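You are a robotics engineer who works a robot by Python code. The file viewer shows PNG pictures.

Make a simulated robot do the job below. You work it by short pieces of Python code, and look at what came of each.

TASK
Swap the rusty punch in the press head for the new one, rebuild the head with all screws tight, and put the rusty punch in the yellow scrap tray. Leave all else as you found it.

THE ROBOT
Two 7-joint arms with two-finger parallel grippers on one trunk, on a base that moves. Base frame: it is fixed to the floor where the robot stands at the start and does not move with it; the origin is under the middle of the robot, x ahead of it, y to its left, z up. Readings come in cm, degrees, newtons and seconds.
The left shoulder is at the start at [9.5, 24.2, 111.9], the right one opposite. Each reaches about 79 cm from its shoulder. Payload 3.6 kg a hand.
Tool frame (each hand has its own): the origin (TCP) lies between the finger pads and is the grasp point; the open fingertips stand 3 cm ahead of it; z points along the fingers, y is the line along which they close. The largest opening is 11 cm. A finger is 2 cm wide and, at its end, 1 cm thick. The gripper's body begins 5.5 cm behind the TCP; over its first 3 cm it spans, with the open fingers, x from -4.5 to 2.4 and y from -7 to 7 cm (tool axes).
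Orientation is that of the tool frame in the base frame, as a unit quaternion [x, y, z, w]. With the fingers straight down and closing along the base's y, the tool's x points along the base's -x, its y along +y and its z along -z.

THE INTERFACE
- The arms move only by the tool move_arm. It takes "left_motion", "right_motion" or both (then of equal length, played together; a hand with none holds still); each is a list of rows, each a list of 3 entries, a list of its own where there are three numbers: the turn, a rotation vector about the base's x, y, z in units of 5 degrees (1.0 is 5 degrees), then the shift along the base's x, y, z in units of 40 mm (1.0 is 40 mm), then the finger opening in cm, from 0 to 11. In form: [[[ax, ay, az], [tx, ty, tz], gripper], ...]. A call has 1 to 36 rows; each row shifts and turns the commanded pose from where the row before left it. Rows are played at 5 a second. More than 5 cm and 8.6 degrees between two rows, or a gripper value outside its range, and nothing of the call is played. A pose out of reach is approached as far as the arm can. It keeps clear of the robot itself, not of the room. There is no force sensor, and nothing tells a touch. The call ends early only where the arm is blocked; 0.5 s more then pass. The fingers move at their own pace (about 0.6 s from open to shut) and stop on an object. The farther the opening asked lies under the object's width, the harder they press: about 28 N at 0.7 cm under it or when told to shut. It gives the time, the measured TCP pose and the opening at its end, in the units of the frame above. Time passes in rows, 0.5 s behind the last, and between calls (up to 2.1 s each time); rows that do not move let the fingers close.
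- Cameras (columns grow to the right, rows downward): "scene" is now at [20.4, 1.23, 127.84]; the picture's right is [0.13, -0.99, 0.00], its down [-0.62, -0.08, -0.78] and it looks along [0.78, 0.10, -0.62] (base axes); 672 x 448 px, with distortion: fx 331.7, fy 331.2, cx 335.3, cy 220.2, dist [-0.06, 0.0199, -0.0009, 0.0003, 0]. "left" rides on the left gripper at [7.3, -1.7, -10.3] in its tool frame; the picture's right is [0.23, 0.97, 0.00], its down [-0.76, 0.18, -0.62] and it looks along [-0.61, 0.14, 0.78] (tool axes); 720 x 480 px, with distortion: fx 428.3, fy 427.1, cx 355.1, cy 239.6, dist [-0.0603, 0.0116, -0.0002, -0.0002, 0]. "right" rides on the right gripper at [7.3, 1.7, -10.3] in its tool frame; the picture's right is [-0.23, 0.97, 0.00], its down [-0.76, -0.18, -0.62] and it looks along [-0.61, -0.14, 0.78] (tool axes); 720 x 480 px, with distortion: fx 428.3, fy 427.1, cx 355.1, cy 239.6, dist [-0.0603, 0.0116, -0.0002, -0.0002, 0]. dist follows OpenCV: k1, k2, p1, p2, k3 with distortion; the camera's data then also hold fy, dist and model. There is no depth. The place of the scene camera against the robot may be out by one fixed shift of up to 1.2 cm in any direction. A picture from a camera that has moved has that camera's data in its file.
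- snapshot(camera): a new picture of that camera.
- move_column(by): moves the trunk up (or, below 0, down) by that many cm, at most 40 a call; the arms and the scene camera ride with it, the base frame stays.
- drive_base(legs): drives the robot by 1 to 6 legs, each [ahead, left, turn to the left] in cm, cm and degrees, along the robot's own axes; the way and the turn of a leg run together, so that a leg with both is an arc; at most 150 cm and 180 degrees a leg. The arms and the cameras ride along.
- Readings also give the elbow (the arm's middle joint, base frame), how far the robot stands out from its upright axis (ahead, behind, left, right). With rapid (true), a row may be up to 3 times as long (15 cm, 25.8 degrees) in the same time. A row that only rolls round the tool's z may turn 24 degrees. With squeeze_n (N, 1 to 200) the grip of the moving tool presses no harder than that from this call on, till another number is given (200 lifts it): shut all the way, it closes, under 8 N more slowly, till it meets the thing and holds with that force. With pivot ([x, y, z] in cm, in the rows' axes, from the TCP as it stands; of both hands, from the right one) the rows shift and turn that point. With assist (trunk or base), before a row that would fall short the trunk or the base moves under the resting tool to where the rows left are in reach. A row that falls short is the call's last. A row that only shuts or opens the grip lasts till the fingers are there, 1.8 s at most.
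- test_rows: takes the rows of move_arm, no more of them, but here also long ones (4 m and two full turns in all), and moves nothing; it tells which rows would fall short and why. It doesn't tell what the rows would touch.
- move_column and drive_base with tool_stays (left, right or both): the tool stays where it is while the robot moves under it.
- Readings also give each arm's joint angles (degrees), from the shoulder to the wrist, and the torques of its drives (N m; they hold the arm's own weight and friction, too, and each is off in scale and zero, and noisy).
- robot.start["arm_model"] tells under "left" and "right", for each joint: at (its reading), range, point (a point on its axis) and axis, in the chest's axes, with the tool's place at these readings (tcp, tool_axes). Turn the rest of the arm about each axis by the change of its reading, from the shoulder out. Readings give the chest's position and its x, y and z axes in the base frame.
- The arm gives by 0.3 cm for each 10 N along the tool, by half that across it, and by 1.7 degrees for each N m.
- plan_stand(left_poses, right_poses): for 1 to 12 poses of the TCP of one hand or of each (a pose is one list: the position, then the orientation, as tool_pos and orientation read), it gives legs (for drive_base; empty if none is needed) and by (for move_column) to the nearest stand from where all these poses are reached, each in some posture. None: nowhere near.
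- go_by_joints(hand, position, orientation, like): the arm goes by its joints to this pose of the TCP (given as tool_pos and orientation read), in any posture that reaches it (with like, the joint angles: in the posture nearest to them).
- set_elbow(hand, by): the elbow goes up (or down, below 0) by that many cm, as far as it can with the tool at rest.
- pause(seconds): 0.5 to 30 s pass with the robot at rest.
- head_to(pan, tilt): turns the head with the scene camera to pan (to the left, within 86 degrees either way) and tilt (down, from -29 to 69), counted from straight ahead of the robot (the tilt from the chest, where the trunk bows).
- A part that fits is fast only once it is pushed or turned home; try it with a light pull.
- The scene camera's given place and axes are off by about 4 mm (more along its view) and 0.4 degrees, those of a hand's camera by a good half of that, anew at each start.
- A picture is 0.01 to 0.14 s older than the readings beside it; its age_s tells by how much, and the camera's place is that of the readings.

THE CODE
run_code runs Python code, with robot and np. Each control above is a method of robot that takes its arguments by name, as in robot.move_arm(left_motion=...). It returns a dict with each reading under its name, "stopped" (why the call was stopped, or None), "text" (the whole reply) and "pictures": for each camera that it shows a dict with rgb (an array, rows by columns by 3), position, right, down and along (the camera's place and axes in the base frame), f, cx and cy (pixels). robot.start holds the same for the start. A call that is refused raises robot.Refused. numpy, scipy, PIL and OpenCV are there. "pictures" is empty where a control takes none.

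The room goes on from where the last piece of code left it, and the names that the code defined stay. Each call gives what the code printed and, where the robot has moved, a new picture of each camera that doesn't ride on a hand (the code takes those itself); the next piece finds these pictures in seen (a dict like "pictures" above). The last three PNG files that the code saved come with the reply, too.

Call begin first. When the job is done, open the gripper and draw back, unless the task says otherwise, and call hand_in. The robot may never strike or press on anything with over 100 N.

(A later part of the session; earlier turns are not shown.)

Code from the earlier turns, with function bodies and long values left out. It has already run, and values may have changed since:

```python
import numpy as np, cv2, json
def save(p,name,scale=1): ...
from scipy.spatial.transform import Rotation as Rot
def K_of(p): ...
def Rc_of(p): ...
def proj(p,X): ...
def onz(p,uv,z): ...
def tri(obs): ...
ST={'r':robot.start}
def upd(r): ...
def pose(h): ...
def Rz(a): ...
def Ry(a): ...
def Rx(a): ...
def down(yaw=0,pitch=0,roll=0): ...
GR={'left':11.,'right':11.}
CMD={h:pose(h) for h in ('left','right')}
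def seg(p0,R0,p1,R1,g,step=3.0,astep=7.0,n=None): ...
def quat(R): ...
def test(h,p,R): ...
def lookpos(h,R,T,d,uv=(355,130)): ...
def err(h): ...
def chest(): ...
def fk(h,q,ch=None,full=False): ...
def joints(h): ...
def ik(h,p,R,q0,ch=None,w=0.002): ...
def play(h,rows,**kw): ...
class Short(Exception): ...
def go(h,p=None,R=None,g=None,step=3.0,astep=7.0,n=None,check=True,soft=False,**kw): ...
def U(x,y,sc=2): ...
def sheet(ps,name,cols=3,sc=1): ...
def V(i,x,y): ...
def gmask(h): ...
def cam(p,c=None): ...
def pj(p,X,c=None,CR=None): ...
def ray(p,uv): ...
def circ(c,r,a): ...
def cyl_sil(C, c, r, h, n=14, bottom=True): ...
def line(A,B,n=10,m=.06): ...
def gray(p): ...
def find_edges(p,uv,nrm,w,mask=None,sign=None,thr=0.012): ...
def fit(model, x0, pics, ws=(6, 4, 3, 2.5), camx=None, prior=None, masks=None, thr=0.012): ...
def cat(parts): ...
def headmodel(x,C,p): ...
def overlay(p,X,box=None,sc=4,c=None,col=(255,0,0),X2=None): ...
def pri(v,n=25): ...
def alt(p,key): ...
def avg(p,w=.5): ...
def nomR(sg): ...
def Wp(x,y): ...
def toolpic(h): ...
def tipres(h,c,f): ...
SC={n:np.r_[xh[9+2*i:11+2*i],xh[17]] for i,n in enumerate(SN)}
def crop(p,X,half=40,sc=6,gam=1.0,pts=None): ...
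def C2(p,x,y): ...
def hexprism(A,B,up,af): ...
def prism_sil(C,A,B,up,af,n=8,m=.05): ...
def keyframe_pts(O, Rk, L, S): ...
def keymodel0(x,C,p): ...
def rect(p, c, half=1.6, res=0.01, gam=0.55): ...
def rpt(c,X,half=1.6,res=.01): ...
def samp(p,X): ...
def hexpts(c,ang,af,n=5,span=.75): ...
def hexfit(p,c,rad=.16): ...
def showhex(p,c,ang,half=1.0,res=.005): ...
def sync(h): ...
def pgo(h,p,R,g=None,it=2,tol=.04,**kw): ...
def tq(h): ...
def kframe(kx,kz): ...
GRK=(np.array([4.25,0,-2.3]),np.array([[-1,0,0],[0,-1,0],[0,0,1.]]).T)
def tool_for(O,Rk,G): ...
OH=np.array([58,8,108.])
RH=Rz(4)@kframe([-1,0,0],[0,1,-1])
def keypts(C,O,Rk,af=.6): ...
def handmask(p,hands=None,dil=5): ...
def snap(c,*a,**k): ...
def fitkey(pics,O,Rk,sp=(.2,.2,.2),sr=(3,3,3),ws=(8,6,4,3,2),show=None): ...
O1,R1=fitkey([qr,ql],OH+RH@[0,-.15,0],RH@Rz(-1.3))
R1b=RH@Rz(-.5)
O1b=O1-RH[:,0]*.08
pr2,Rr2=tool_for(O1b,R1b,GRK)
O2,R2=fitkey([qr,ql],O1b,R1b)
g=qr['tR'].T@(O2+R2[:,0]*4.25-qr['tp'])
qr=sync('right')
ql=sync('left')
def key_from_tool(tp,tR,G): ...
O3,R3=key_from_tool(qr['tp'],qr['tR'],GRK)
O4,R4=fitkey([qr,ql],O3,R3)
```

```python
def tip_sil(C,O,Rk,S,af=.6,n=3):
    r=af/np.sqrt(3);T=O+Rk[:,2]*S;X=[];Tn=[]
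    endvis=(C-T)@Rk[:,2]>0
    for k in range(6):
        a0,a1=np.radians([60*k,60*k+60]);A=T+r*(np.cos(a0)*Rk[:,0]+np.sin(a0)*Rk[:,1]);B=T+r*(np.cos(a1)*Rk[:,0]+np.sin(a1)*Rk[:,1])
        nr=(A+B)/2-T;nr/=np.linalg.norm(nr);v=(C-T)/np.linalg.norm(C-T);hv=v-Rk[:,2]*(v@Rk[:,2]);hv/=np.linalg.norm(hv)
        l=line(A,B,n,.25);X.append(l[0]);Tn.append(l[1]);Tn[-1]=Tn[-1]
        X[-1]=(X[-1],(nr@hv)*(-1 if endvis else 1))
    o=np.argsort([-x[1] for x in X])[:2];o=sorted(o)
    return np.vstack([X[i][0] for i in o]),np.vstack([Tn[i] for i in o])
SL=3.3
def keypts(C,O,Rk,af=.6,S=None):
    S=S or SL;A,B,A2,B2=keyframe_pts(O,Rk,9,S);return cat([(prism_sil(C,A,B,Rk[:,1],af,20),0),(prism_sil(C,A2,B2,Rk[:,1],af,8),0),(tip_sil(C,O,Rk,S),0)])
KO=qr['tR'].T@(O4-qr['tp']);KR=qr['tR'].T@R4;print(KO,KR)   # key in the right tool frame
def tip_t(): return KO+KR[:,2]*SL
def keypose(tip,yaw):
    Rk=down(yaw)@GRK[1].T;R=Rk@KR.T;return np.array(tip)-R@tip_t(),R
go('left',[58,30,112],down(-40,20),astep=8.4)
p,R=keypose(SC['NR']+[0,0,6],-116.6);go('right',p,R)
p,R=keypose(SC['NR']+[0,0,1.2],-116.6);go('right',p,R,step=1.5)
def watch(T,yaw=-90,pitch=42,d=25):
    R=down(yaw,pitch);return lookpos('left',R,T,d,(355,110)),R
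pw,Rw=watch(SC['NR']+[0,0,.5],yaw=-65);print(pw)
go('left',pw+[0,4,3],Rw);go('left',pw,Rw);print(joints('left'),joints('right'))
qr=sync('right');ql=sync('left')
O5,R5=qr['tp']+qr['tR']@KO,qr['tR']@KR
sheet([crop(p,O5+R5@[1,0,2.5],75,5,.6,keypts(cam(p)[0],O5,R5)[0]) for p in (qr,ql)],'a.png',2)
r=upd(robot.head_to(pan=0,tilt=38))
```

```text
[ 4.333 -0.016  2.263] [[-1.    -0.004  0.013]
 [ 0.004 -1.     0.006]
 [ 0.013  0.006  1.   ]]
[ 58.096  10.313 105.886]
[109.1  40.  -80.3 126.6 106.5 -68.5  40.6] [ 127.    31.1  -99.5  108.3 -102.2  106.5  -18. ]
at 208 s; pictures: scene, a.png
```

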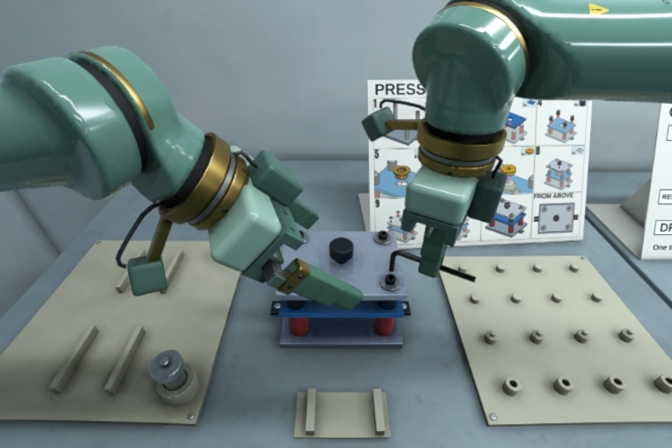

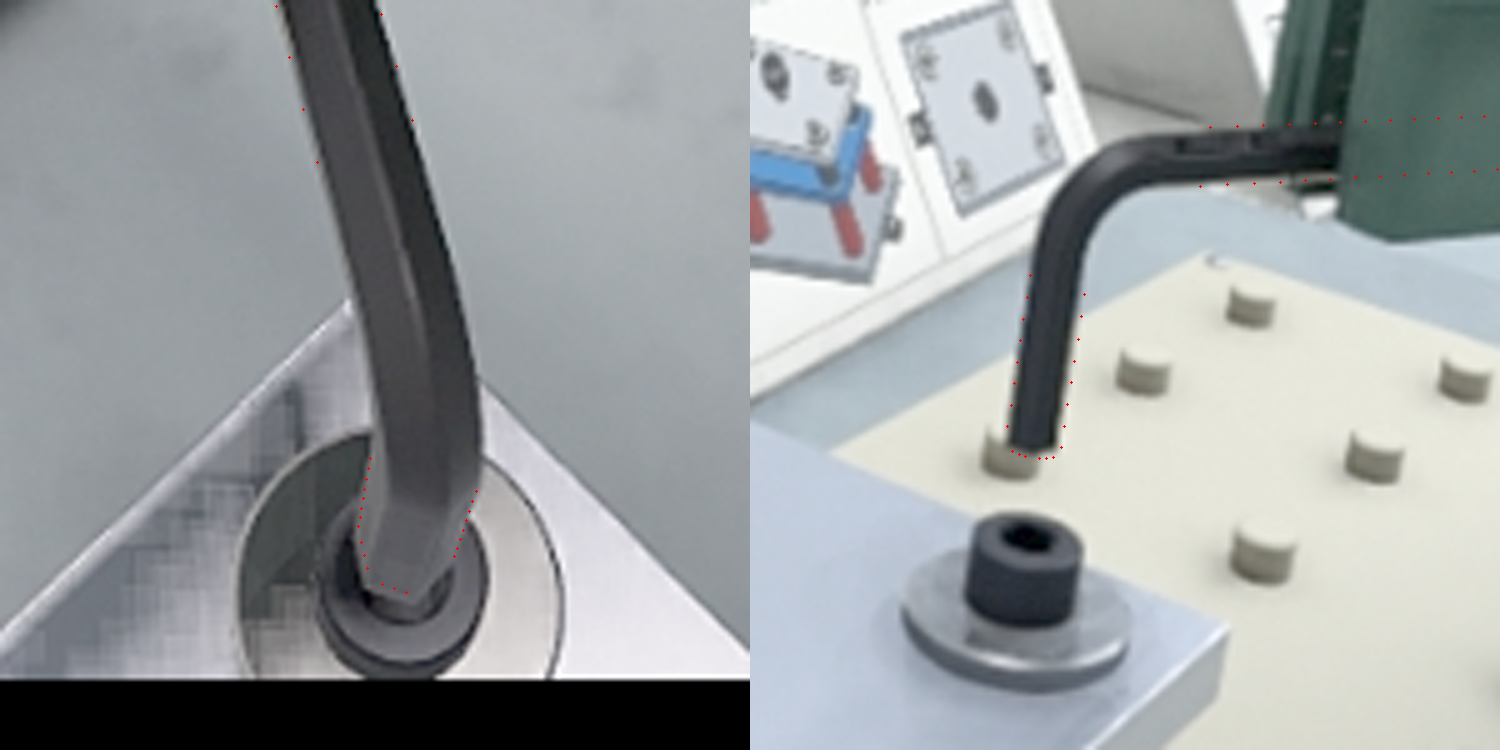

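```python
def keymask(p,O,Rk,dil=7):
    m=np.zeros(p['rgb'].shape[:2],np.uint8);C,Rc=cam(p)
    for A,B in ((O+Rk[:,0]*.5,O+Rk[:,0]*9),(O+Rk[:,2]*.5,O+Rk[:,2]*SL),(O+Rk[:,0]*.6,O+Rk[:,2]*.6)):
        X=np.array(hexprism(A,B,Rk[:,1],.62)).reshape(-1,3);cv2.fillConvexPoly(m,cv2.convexHull(pj(p,X).round().astype(np.int32)),1)
    return cv2.dilate(m,np.ones((dil,dil),np.uint8))>0
def screwsil(C,c,n=22): return cat([(cyl_sil(C,c,.645,.77,n),0)])
def fitscrew_img(p,c,mask=None,ws=(5,4,3,2)):
    # shift of the screw across the line of sight
    C,Rc=cam(p);v=c-C;v/=np.linalg.norm(v);e1=np.cross(v,Rc[:,1]);e1/=np.linalg.norm(e1);e2=np.cross(v,e1)
    m=handmask(p) if mask is None else handmask(p)|mask
    x,info=fit(lambda x,C,p:screwsil(C,c+x[0]*e1+x[1]*e2),[0,0],[p],ws=ws,prior=lambda x:pri(x/.3*.4),masks=[m])
    return x[0]*e1+x[1]*e2,info
def shifted(p,d):
    q=dict(p);q['position']=p['position']-d
    if 'tp' in q: q['tp']=p['tp']-d
    q['all']={h:(v[0],v[1]) for h,v in p['all'].items()};return q
def measure(c,show='a.png',hands=('right','left'),inside=False):
    global KO,KR
    ps=[sync(h) if h!='right' else snap(h) for h in hands];O,Rk=ps[0]['tp']+ps[0]['tR']@KO,ps[0]['tR']@KR;qs=[]
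    for p in ps:
        d,info=fitscrew_img(p,c,keymask(p,O,Rk));qs.append(shifted(p,d));print(p['cam'],'screw shift',d,round(info['med'],2),info['n']-50)
    O=qs[0]['tp']+qs[0]['tR']@KO
    O2,R2=fitkey(qs,O,Rk,sp=(.1,.1,.1),sr=(1,1,1),ws=(4,3,2,2))
    tip=O2+R2[:,2]*SL;print('tip - screw top',tip-c,' key yaw',np.degrees(np.arctan2(R2[1,0],R2[0,0])).round(1),'short arm dir',R2[:,2])
    if show: sheet([crop(p,c+[0,0,.6],50,7,.6,np.vstack([keypts(cam(p)[0],O2,R2)[0],screwsil(cam(p)[0],c)[0]])) for p in qs],show,2)
    return tip-c,O2,R2,qs
d,O6,R6,qs=measure(SC['NR'])
```

```text
right screw shift [-0.021  0.049 -0.002] 0.01 17
left screw shift [-0.01  -0.028  0.037] 0.01 40
key fit [-0.073 -0.024  0.036  0.454  0.47   0.722] med 0.05 [28, 34]
tip - screw top [0.137 0.029 1.153]  key yaw -117.6 short arm dir [ 0.003 -0.015 -1.   ]
at 209 s; pictures: scene, a.png
```

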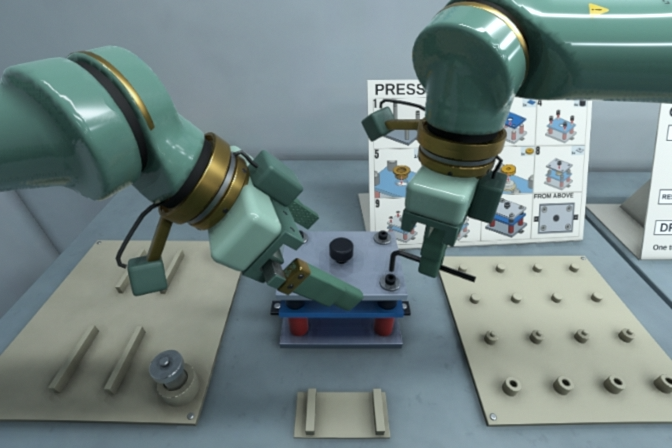

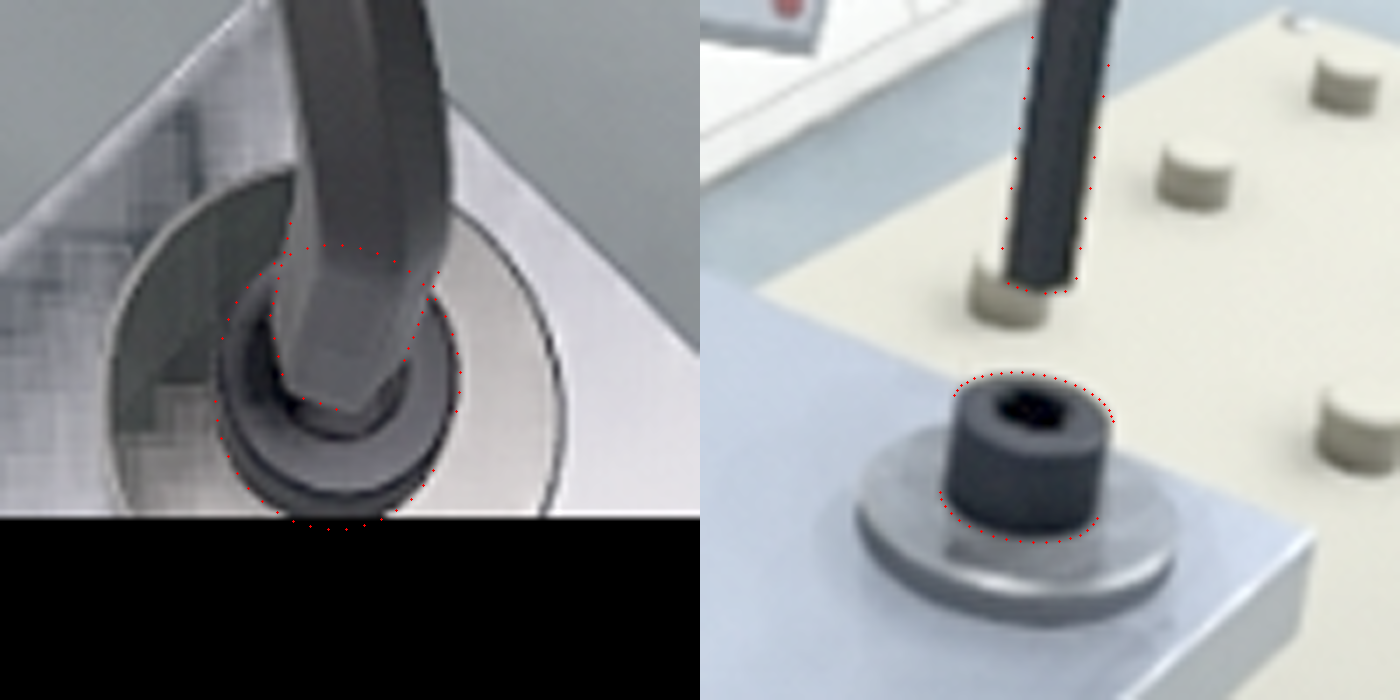

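```python
def arc(c,r,a): return circ(c,r,a),np.c_[-np.sin(a),np.cos(a),0*a]
def screwsil(C,c,n=22):
    v=c-C;parts=[(cyl_sil(C,c,.645,.77,n),0)];a0=np.arctan2(v[1],v[0])
    if np.linalg.norm(v[:2])<.4*abs(v[2]):
        parts+=[(arc(c,.605,a0+np.pi+np.linspace(-1,1,14)),-1),(arc(c,.375,a0+np.pi+np.linspace(-1.5,1.5,14)),1)]
    return cat(parts)
def nudge(h,d,yaw=0,piv=None,n=None,step=.3,**kw):
    p,R=CMD[h];Rn=Rz(yaw)
    if piv is None: piv=p
    return go(h,piv+Rn@(p-piv)+np.array(d,float),Rn@R,step=step,n=n,check=False,**kw)
KO=qs[0]['tR'].T@(O6-qs[0]['tp']);KR=qs[0]['tR'].T@R6;print(KO,KR)
nudge('right',[-d[0],-d[1],.3-d[2]],yaw=1.0,piv=SC['NR'])
d,O6,R6,qs=measure(SC['NR'])
```

```text
[4.407 0.008 2.298] [[-1.     0.009  0.005]
 [-0.009 -1.     0.014]
 [ 0.005  0.014  1.   ]]
right screw shift [-0.024 -0.072  0.013] 0.02 35
left screw shift [-0.01  -0.039  0.054] 0.01 25
key fit [-0.028 -0.004 -0.047  0.01   0.395  0.205] med 0.03 [30, 35]
tip - screw top [ 0.049 -0.027  0.21 ]  key yaw -116.9 short arm dir [-0.001 -0.022 -1.   ]
at 211 s; pictures: scene, a.png
```

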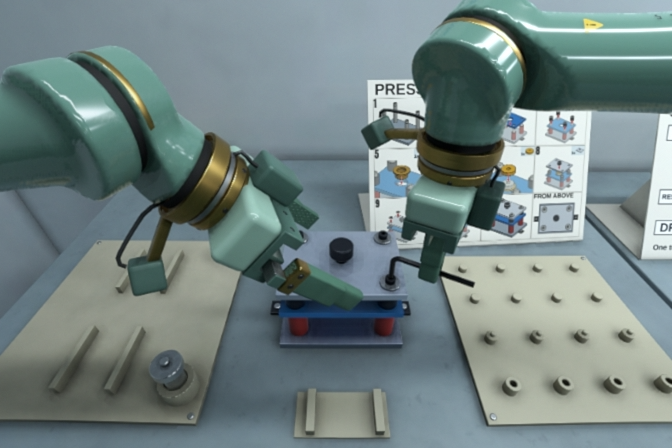

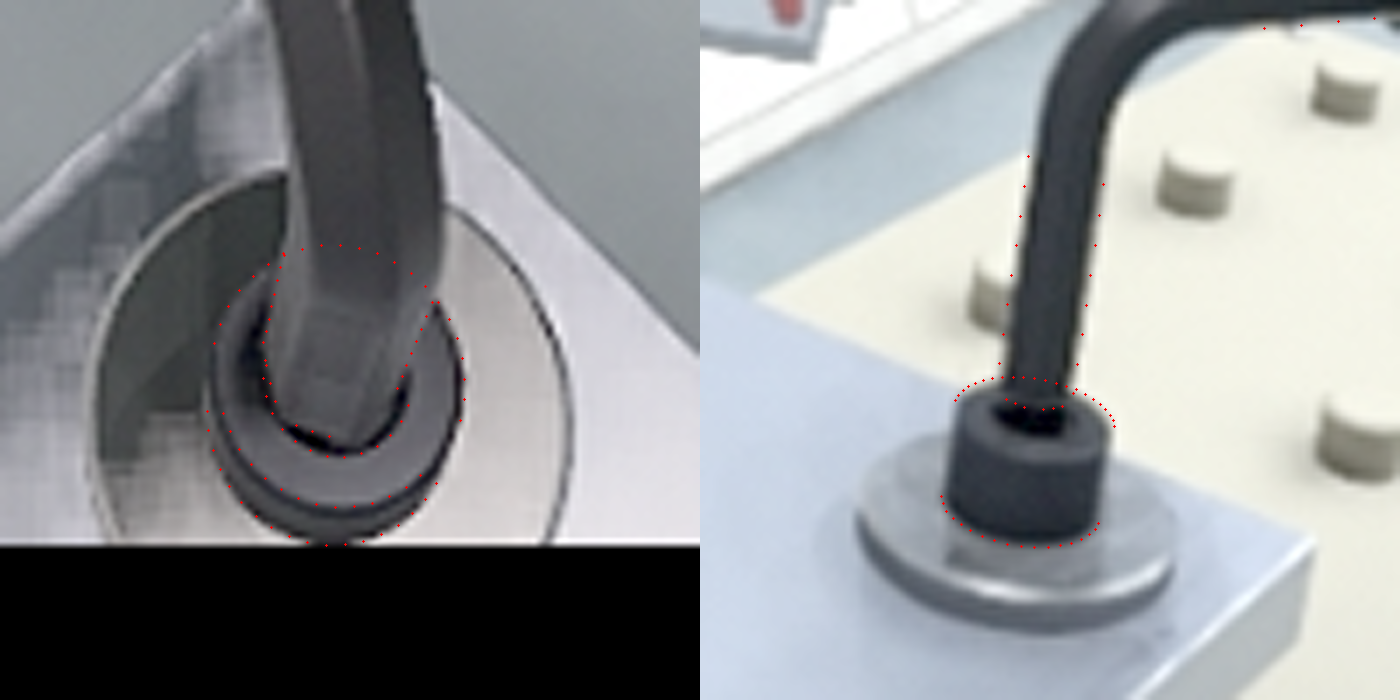

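```python
def jac(h):
    p,R,pts,axs=fk(h,joints(h),full=True);return p,np.array([np.r_[np.cross(a,(p-c)/100),a] for c,a in zip(pts,axs)]).T
def tqm(h,n=4):
    o=[]
    for i in range(n): upd(robot.pause(seconds=0.5));o.append(tq(h))
    return np.mean(o,0)
SIG=np.array([.3,.25,.25,.25,.05,.05,.03])
def wrench(h,t,t0,at=None):
    p,J=jac(h);A=J.T/SIG[:,None];w=np.linalg.lstsq(np.vstack([A,np.diag([.02,.02,.02,.3,.3,.3])]),np.r_[(t-t0)/SIG,np.zeros(6)],rcond=None)[0]
    if at is not None: w[3:]+=np.cross((p-at)/100,w[:3])
    return w   # what the hand exerts
p,R=CMD['right'];tipc=SC['NR']+d;Rc_=Rx(0.8)
go('right',tipc+Rc_@(p-tipc)+[-.04,.02,-.05],Rc_@R,n=2,check=False)
t0=tqm('right')
d,O6,R6,qs=measure(SC['NR'],None)
nudge('right',[-d[0]*.7,-d[1]*.7,0],n=1)
for i in range(3):
    nudge('right',[0,0,-.12],n=2);print(wrench('right',tqm('right',2),t0,SC['NR']),pose('right')[0])
qr=snap('right');ql=snap('left')
sheet([crop(p,SC['NR']+[0,0,1],60,6,.6) for p in (qr,ql)],'a.png',2)
```

```text
right screw shift [ 0.11  -0.042 -0.016] 0.03 36
left screw shift [-0.002 -0.035  0.054] 0.02 25
key fit [-0.011 -0.001  0.043 -0.037  0.465  0.163] med 0.03 [28, 33]
tip - screw top [-0.042  0.024  0.17 ]  key yaw -116.5 short arm dir [-0.002 -0.007 -1.   ]
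[-0.234 -0.785 -0.004  0.214 -0.059  0.003] [ 60.71  -2.38 102.62]
[-0.166 -0.646 -0.11   0.179 -0.037  0.008] [ 60.71  -2.43 102.3 ]
[-0.685  0.139 -1.235  0.135 -0.086 -0.016] [ 60.68  -2.45 102.28]
at 221 s; pictures: scene, a.png
```

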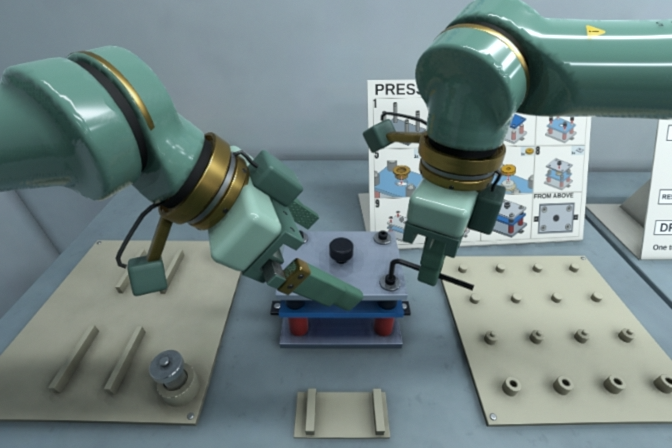

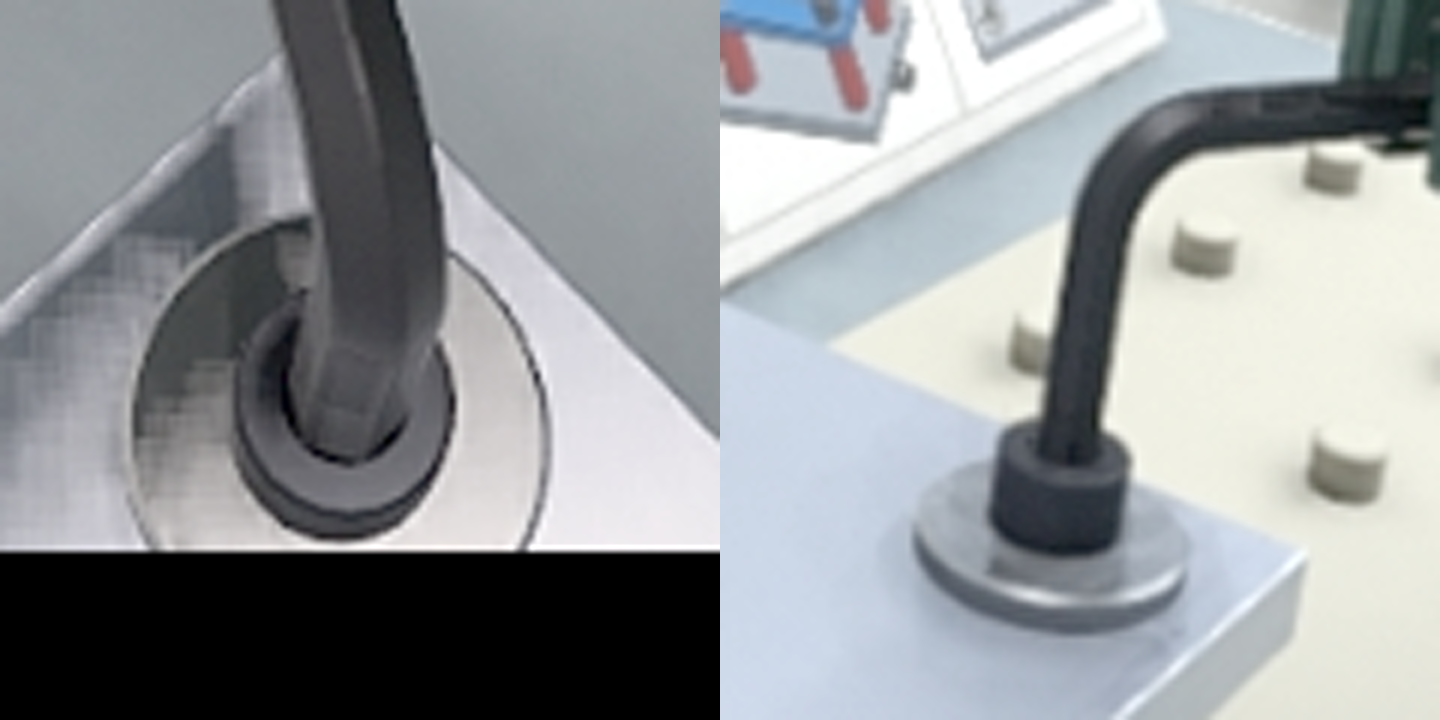

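```python
def keydepth(c,show=None):
    # key pose against the screw, from the parts of the key that stand clear of the socket
    ps=[snap('right'),snap('left')];O,Rk=ps[0]['tp']+ps[0]['tR']@KO,ps[0]['tR']@KR;qs=[]
    for p in ps:
        d,info=fitscrew_img(p,c,keymask(p,O,Rk));qs.append(shifted(p,d))
    O=qs[0]['tp']+qs[0]['tR']@KO
    def KP_(x): return O+Rk@x[:3],Rk@Rot.from_rotvec(x[3:6],degrees=True).as_matrix()
    def mdl(x,C,p):
        o,r=KP_(x);A,B,A2,B2=keyframe_pts(o,r,9,2.5);return cat([(prism_sil(C,A,B,r[:,1],.6,24),0),(prism_sil(C,A2,B2,r[:,1],.6,8),0)])
    x,info=fit(mdl,np.zeros(6),qs,ws=(5,4,3,2),prior=lambda x:pri(np.r_[x[:3]/.15,x[3:6]/2]*.4),masks=[handmask(p) for p in qs])
    o,r=KP_(x);print('tip-top',o+r[:,2]*SL-c,'slip',x,'yaw',np.degrees(np.arctan2(r[1,0],r[0,0])).round(1),'dir',r[:,2])
    if show: sheet([crop(p,c+[0,0,1.3],65,5,.6,mdl(x,cam(p)[0],p)[0]) for p in qs],show,2)
    return o+r[:,2]*SL-c,o,r,qs
keydepth(SC['NR'])
for i in range(5):
    nudge('right',[0,0,-.1],n=2);w=wrench('right',tqm('right',2),t0,SC['NR']);print(w,pose('right')[0])
    if w[2]<-3.2: break
_=keydepth(SC['NR'],'a.png')
```

```text
tip-top [-0.015 -0.    -0.133] slip [-0.027 -0.016  0.022 -0.159  0.595  0.484] yaw -116.9 dir [-0.006 -0.009 -1.   ]
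[-1.468 -0.685 -0.669  0.2   -0.127 -0.017] [ 60.69  -2.5  102.31]
[ 0.828  0.863  0.464 -0.147  0.061  0.004] [ 60.79  -2.41 102.15]
[ 1.152 -0.072 -0.617  0.121 -0.056 -0.005] [ 60.81  -2.42 102.12]
[-1.336 -1.165 -1.404  0.305 -0.165 -0.009] [ 60.74  -2.38 102.04]
[ 0.372  0.395 -3.849  0.14  -0.112 -0.008] [ 60.76  -2.39 102.03]
tip-top [-0.018 -0.01  -0.527] slip [-0.004 -0.003  0.034 -0.13   0.492  0.311] yaw -116.6 dir [-0.005 -0.004 -1.   ]
at 231 s; pictures: scene, a.png
```

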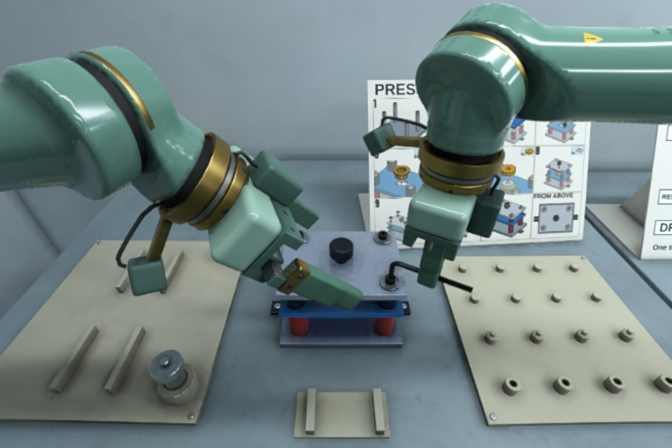

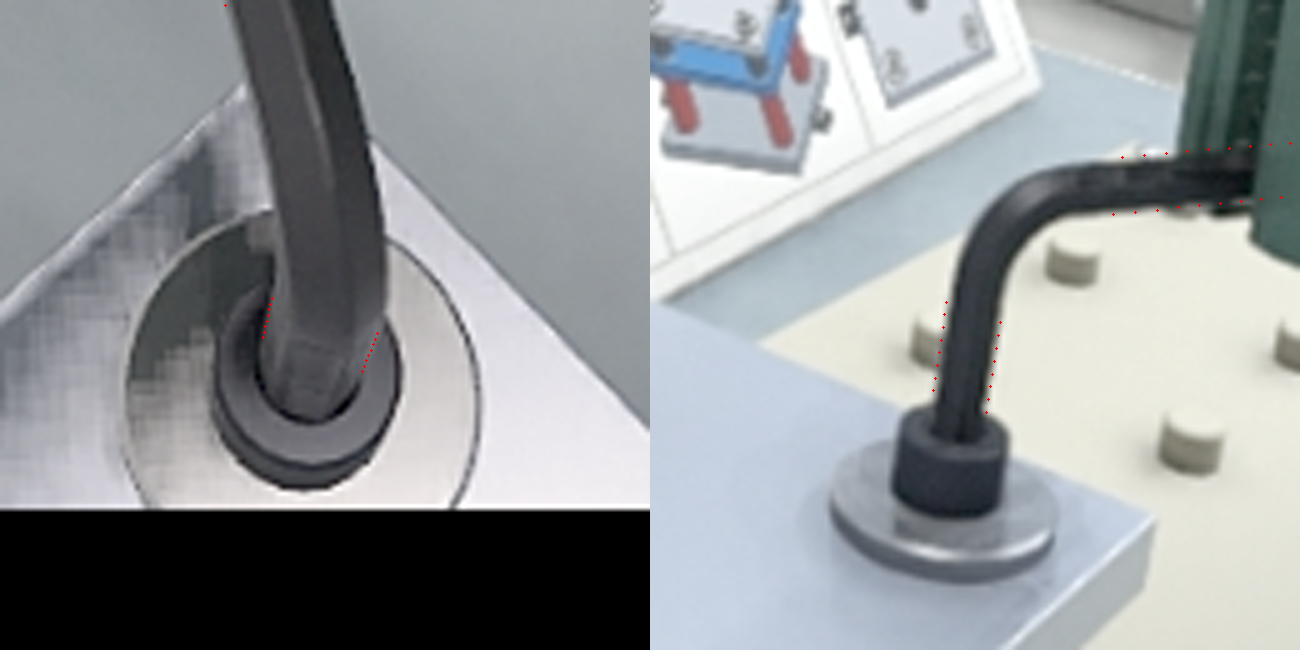

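```python
def yaw_of(R): return np.degrees(np.arctan2(-R[1,0],-R[0,0]))
def turn(h,da,piv_t,dz=0,per=3.0,**kw):
    p,R=CMD[h];piv=p+R@np.array(piv_t,float);n=int(max(1,np.ceil(abs(da)/per)));rows=[];pp=p
    for i in range(1,n+1):
        pn=piv+Rz(da*i/n)@(p-piv)+[0,0,dz*i/n];rows.append([[0,0,float(da/n/5)],list(map(float,(pn-pp)/4)),float(GR[h])]);pp=pn
    r=play(h,rows,**kw)
    CMD[h]=(pp,Rz(da)@R) if not r['bad'] else pose(h)
    if r['bad']: raise Short(r['text'])
    return r
c=SC['NR'];tot=0
for i in range(10):
    turn('right',2,tip_t());tot+=2
    w=wrench('right',tqm('right',1),t0,c);p_,R_=pose('right');print(tot,round(yaw_of(R_)-yaw_of(CMD['right'][1]),2),p_-CMD['right'][0],w,ST['r']['right_width'])
    if abs(w[5])>1.5: break
_=keydepth(c,'a.png')
```

```text
2 -0.16 [ 0.014 -0.063  0.11 ] [-0.269  0.59  -3.664  0.19  -0.068  0.013] 0.5
4 0.06 [-0.007 -0.083  0.11 ] [ 0.009  0.965 -4.131  0.062 -0.077  0.021] 0.5
6 0.13 [0.089 0.032 0.15 ] [-0.119  0.615 -4.527  0.012 -0.075 -0.018] 0.5
8 -0.06 [ 0.004 -0.039  0.18 ] [-0.669 -0.916 -4.416  0.53  -0.342  0.066] 0.5
10 -0.02 [0.067 0.016 0.04 ] [ 0.608  1.365 -1.84   0.043 -0.189  0.045] 0.5
12 -0.14 [ 0.059 -0.114  0.04 ] [ 0.27   0.037 -3.729  0.399 -0.186  0.063] 0.5
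14 0.06 [-0.071 -0.049  0.14 ] [-0.906 -0.913 -3.936  0.688 -0.458  0.02 ] 0.5
16 -0.06 [ 0.048 -0.14   0.01 ] [-0.575 -0.752 -3.844  0.566 -0.292  0.041] 0.5
18 -0.11 [ 0.136 -0.046  0.09 ] [-1.182 -1.048 -2.111  0.64  -0.362  0.023] 0.5
20 -0.16 [ 0.124 -0.088  0.16 ] [-0.611  0.408 -3.712  0.319 -0.244  0.035] 0.5
tip-top [-0.008 -0.031 -0.523] slip [ 0.011 -0.013  0.045 -0.591  0.245  0.485] yaw -97.2 dir [-0.006 -0.001 -1.   ]
at 242 s; pictures: scene, a.png
```

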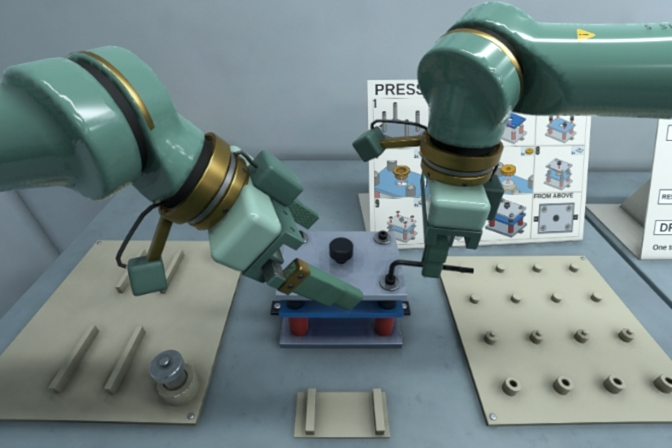

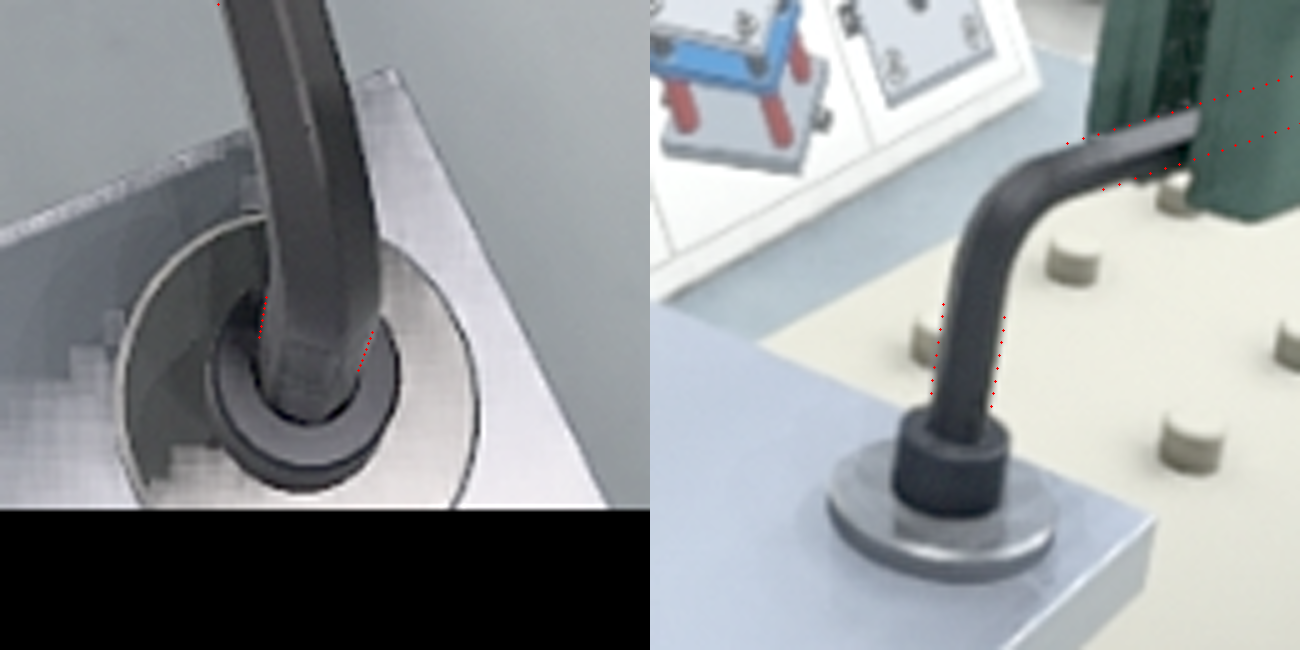

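```python
for i in range(7):
    turn('right',3,tip_t(),dz=0.005);tot+=3
    w=wrench('right',tqm('right',1),t0,c);p_,R_=pose('right');print(tot,round(yaw_of(R_)-yaw_of(CMD['right'][1]),2),p_-CMD['right'][0],w,ST['r']['right_width'],tq('right')[6])
    if abs(w[5])>.5: break
_=keydepth(c,'a.png')
```

```text
23 -0.16 [ 0.144 -0.09  -0.005] [ 0.123  0.932 -3.461  0.194 -0.128  0.049] 0.5 -0.02
26 -0.25 [0.154 0.016 0.08 ] [-0.54   0.384 -3.648  0.379 -0.196  0.038] 0.5 -0.04
29 0.16 [ 0.073 -0.1   -0.015] [ 0.017  0.91  -1.49   0.002 -0.166  0.02 ] 0.5 0.01
32 0.08 [-0.006 -0.058  0.01 ] [-0.819 -1.714 -1.242  0.536 -0.211  0.016] 0.5 -0.04
35 -0.0 [-0.035 -0.068  0.075] [-0.633 -1.967 -1.036  0.516 -0.274 -0.022] 0.5 0.0
38 -0.07 [ 0.179 -0.15  -0.   ] [-0.669 -2.485 -1.131  0.609 -0.324 -0.054] 0.5 0.02
41 -0.06 [ 0.055 -0.124  0.035] [-0.3   -1.419 -0.806  0.296 -0.262 -0.028] 0.5 0.02
tip-top [-0.    -0.002 -0.536] slip [-0.016 -0.006 -0.009 -0.332 -0.016  0.249] yaw -75.9 dir [-0.008  0.006 -1.   ]
at 250 s; pictures: scene, a.png
```

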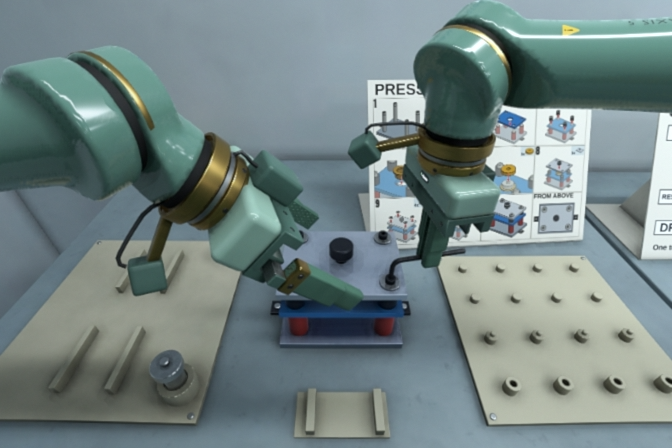

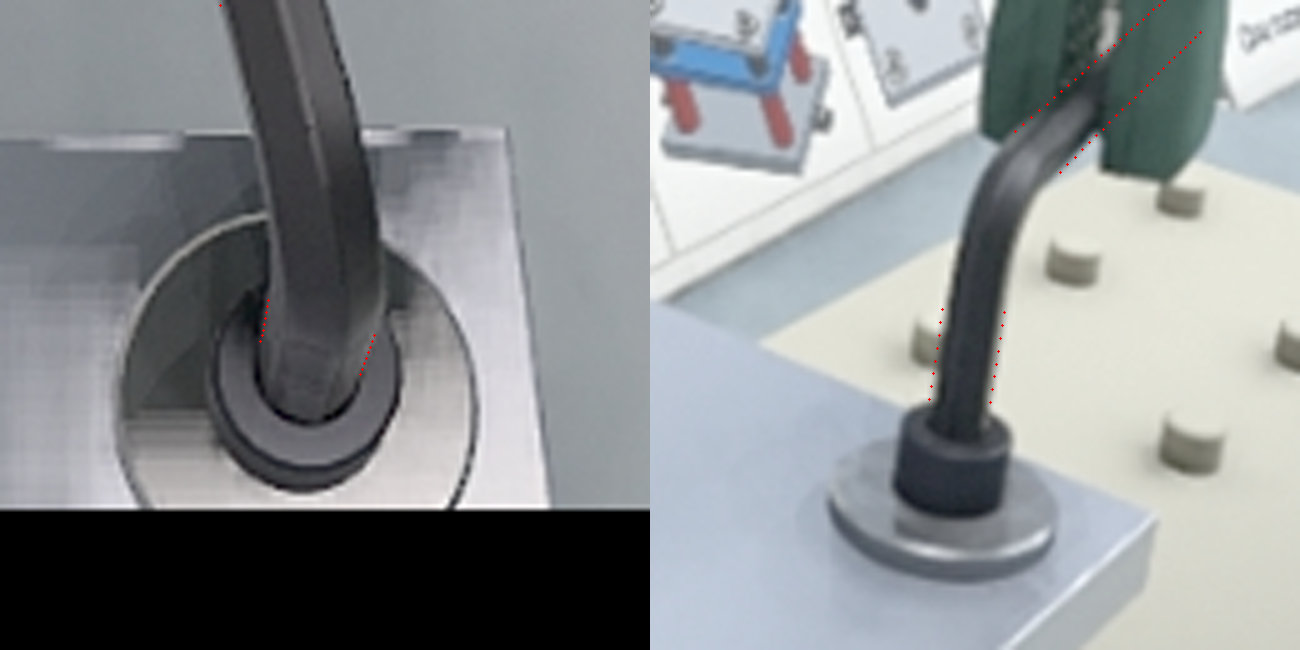

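```python
nudge('right',[0,0,1.2],step=.25)
def lookhex(c,show='a.png'):
    p,R=CMD['right'];tip=c+R@[-1.0,-1.3,0]+[0,0,.7]
    go('right',tip-R@tip_t(),R,check=False)
    q=snap('right');d,info=fitscrew_img(q,c,keymask(q,q['tp']+q['tR']@KO,q['tR']@KR));cc,a,s=hexfit(shifted(q,d),c,.04)
    print('hex',a,s,cc-c);im=showhex(shifted(q,d),cc,a)
    if show: sheet([im,crop(q,c,40,5,.55)],show,2,2)
    return a,im
a,im=lookhex(c)
```

```text
hex -10.311298386059661 0.43160945577275506 [ 0.046 -0.051  0.   ]
at 253 s; pictures: scene, a.png
```

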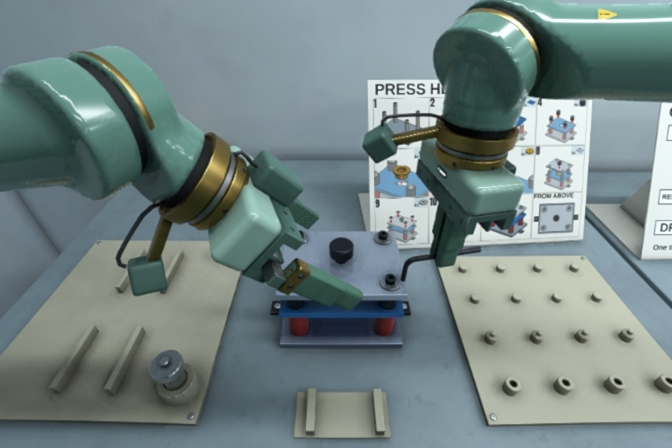

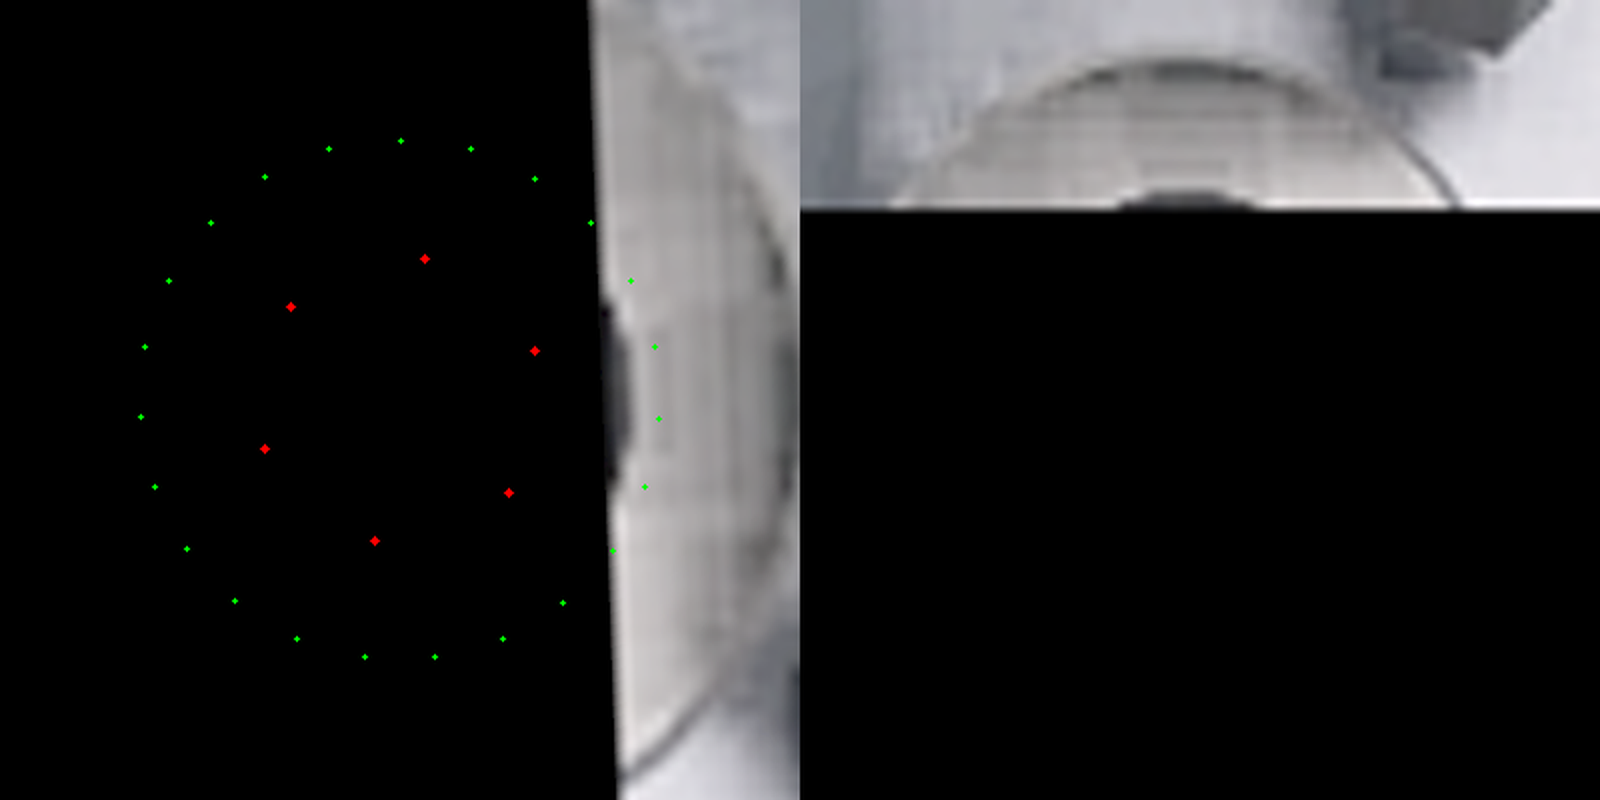

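```python
def lookhex(c,show='a.png'):
    p,R=CMD['right'];tip=c+R@[.9,-1.6,0]+[0,0,.7]
    go('right',tip-R@tip_t(),R,check=False)
    q=snap('right');d,info=fitscrew_img(q,c,keymask(q,q['tp']+q['tR']@KO,q['tR']@KR));cc,a,s=hexfit(shifted(q,d),c,.04)
    print('hex',a,s,cc-c);im=showhex(shifted(q,d),cc,a)
    if show: sheet([im,crop(q,c,40,5,.55)],show,2,2)
    return a,im
a,im=lookhex(c)
```

```text
hex -24.207515473107932 0.4501163894594332 [-0.004  0.012  0.   ]
at 254 s; pictures: scene, a.png
```

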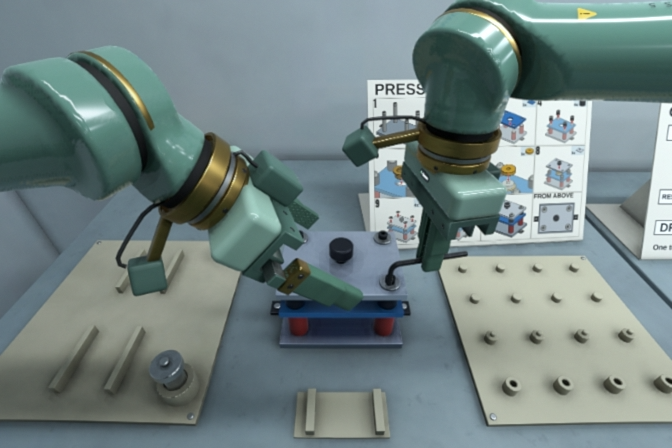

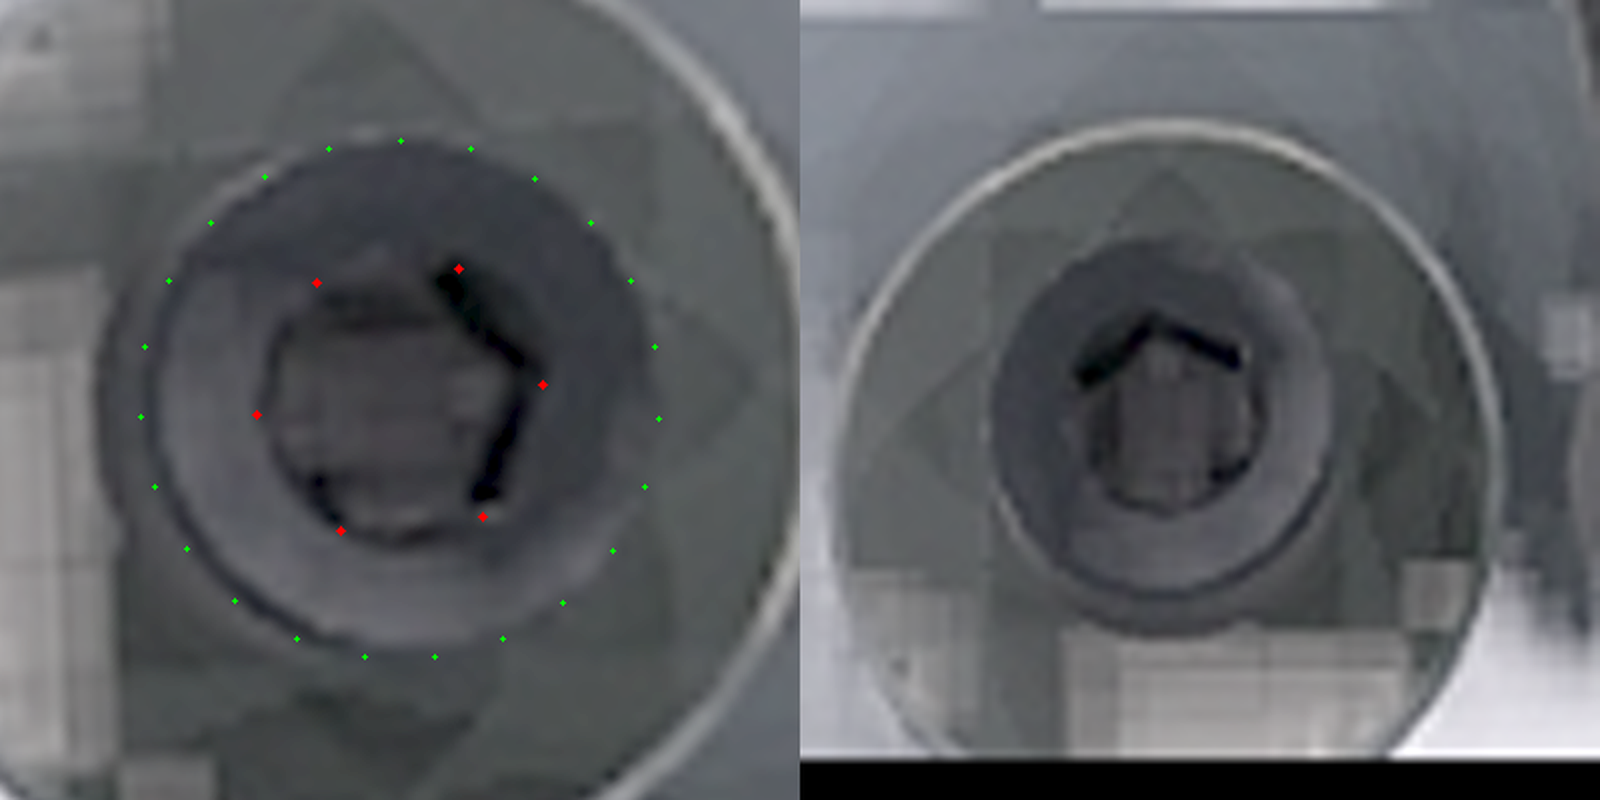

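```python
import io,contextlib
def quiet(f,*a,**k):
    with contextlib.redirect_stdout(io.StringIO()): return f(*a,**k)
KR=Rot.from_matrix([KR,qs[0]['tR'].T@R6]).mean().as_matrix()
def hover(c,yaw,wy=-65):
    p,R=keypose(c+[0,0,1.0],yaw);p0,R0=CMD['right'];zt=max(p0[2],p[2]+2.2)
    pw,Rw=watch(c+[0,0,.5],yaw=wy)
    far=np.linalg.norm(pw-CMD['left'][0])>1
    if far: go('left',[CMD['left'][0][0],max(CMD['left'][0][1],pw[1])+4,108])
    go('right',[p0[0],p0[1],zt],check=False);go('right',[p[0],p[1],zt],R,astep=8);go('right',p,R,step=1.2)
    if far: go('left',[pw[0],CMD['left'][0][1],108],Rw);go('left',pw,Rw)
def insert(c,yaw,show='a.png'):
    global T0
    d,O,Rk,qs_=quiet(measure,c,None);ky=np.degrees(np.arctan2(Rk[1,0],Rk[0,0]));print(' hover',d,round(ky,1),Rk[:,2])
    assert np.linalg.norm(d[:2])<.4
    dy=(yaw-ky+180)%360-180
    nudge('right',[-d[0],-d[1],.25-d[2]],yaw=float(np.clip(dy,-2,2))*.7,piv=c)
    for i in range(4):
        d,O,Rk,qs_=quiet(measure,c,None);print(' near',d)
        nudge('right',[-d[0]*.8,-d[1]*.8,0],n=1)
        if np.linalg.norm(d[:2])<.045: break
    T0=tqm('right',3);z=d[2];ok=False
    nudge('right',[0,0,-z],n=2);z=0
    while z>-.72:
        nudge('right',[0,0,-.12],n=2);z-=.12;w=wrench('right',tqm('right',1),T0,c)
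        if w[2]<-3: w=wrench('right',tqm('right',2),T0,c)
        if w[2]<-3: break
    dd=quiet(keydepth,c,show)[0];print(' cmd depth',round(z,2),'Fz',w[2].round(1),'seen',dd)
    return dd[2]<-.4
c=SC['FR'];hover(c,-176.6,-55);print(insert(c,-176.6))
```

```text
hover [ 0.194 -0.065  1.006] -175.6 [ 0.014 -0.035 -0.999]
 near [-0.072 -0.062  0.212]
 near [-0.04   0.061  0.029]
 near [ 0.019 -0.043  0.222]
 near [ 0.017 -0.043  0.224]
 cmd depth -0.72 Fz -3.7 seen [ 0.032 -0.047 -0.487]
True
at 279 s; pictures: scene, a.png
```

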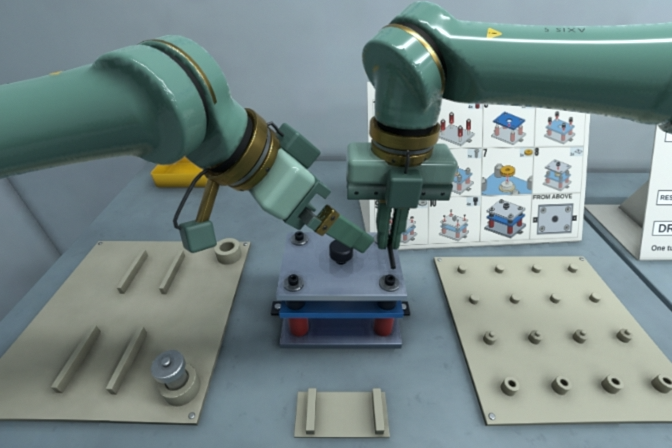

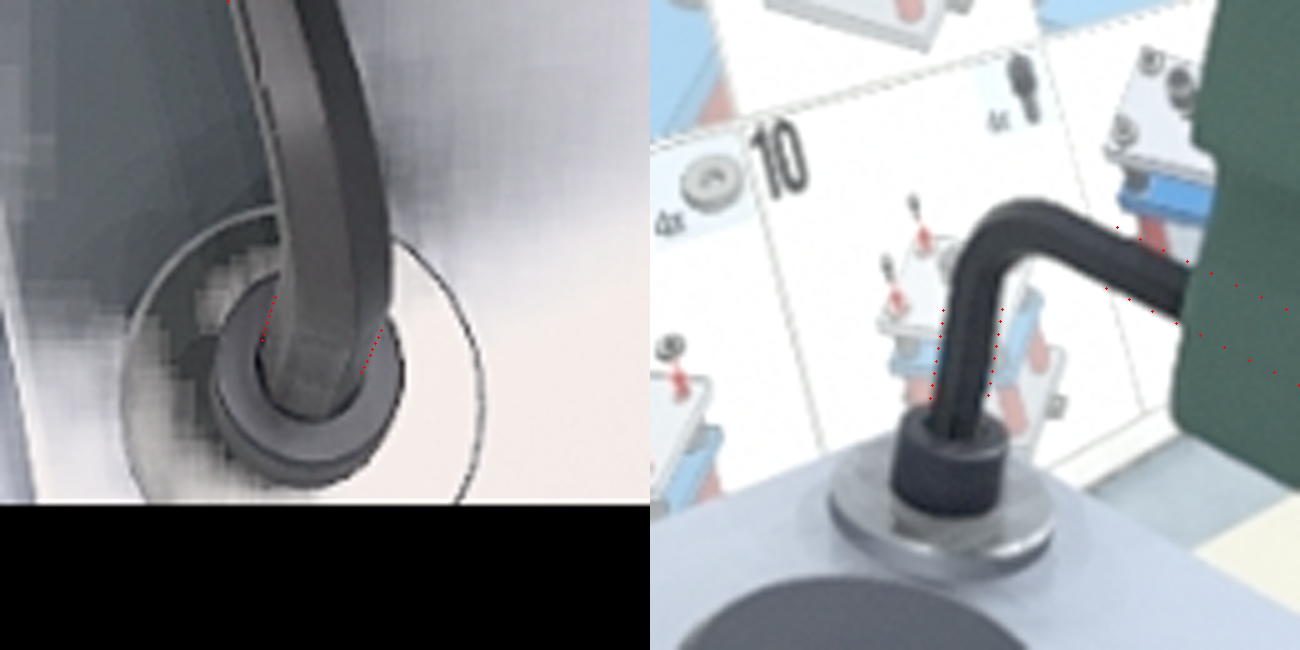

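```python
tot=0
for i in range(10):
    turn('right',-1.5,tip_t());tot-=1.5;t_=tq('right')
    w=wrench('right',t_,T0,c);w2=wrench('right',tqm('right',2),T0,c);p_,R_=pose('right');print(tot,round(yaw_of(R_)-yaw_of(CMD['right'][1]),2),p_-CMD['right'][0],w[5].round(2),w2,ST['r']['right_width'],t_[6])
    if abs(w2[5])>.45: break
_=keydepth(c,'a.png')
```

```text
-1.5 0.16 [ 0.121 -0.226  0.212] -0.11 [-1.21   0.093 -4.014  0.111 -0.195  0.015] 0.5 0.06
-3.0 0.05 [-0.056 -0.291  0.162] 0.06 [ 1.571  1.091 -5.323 -0.058 -0.083 -0.007] 0.5 -0.04
-4.5 0.29 [ 0.173 -0.117  0.172] -0.06 [ 0.269  0.594 -6.011  0.137 -0.424 -0.073] 0.5 0.08
-6.0 0.19 [ 0.06  -0.232  0.172] -0.19 [-0.16   2.193 -4.923 -0.068 -0.3   -0.123] 0.5 0.08
-7.5 0.2 [ 0.204 -0.227  0.122] -0.19 [-1.936  1.84  -6.243  0.026 -0.486 -0.132] 0.5 0.12
-9.0 0.09 [ 0.094 -0.082  0.122] -0.22 [-2.263  2.016 -4.403 -0.079 -0.45  -0.159] 0.5 0.13
-10.5 0.21 [ 0.042 -0.197  0.172] -0.25 [-1.748  3.286 -4.746 -0.204 -0.245 -0.146] 0.5 0.12
-12.0 0.33 [ 0.057 -0.241  0.022] -0.04 [-2.253  1.704 -4.706  0.036 -0.401 -0.097] 0.5 0.09
-13.5 0.22 [-0.022 -0.225  0.092] -0.11 [-2.496  1.65  -6.605  0.036 -0.536 -0.12 ] 0.5 0.13
-15.0 0.12 [ 0.067 -0.188  0.232] -0.26 [-1.179  1.531 -5.336  0.101 -0.538 -0.094] 0.5 0.13
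tip-top [ 0.041 -0.05  -0.483] slip [-0.013  0.024  0.029  1.026 -1.14  -0.64 ] yaw 168.6 dir [ 0.017 -0.024 -1.   ]
at 296 s; pictures: scene, a.png
```

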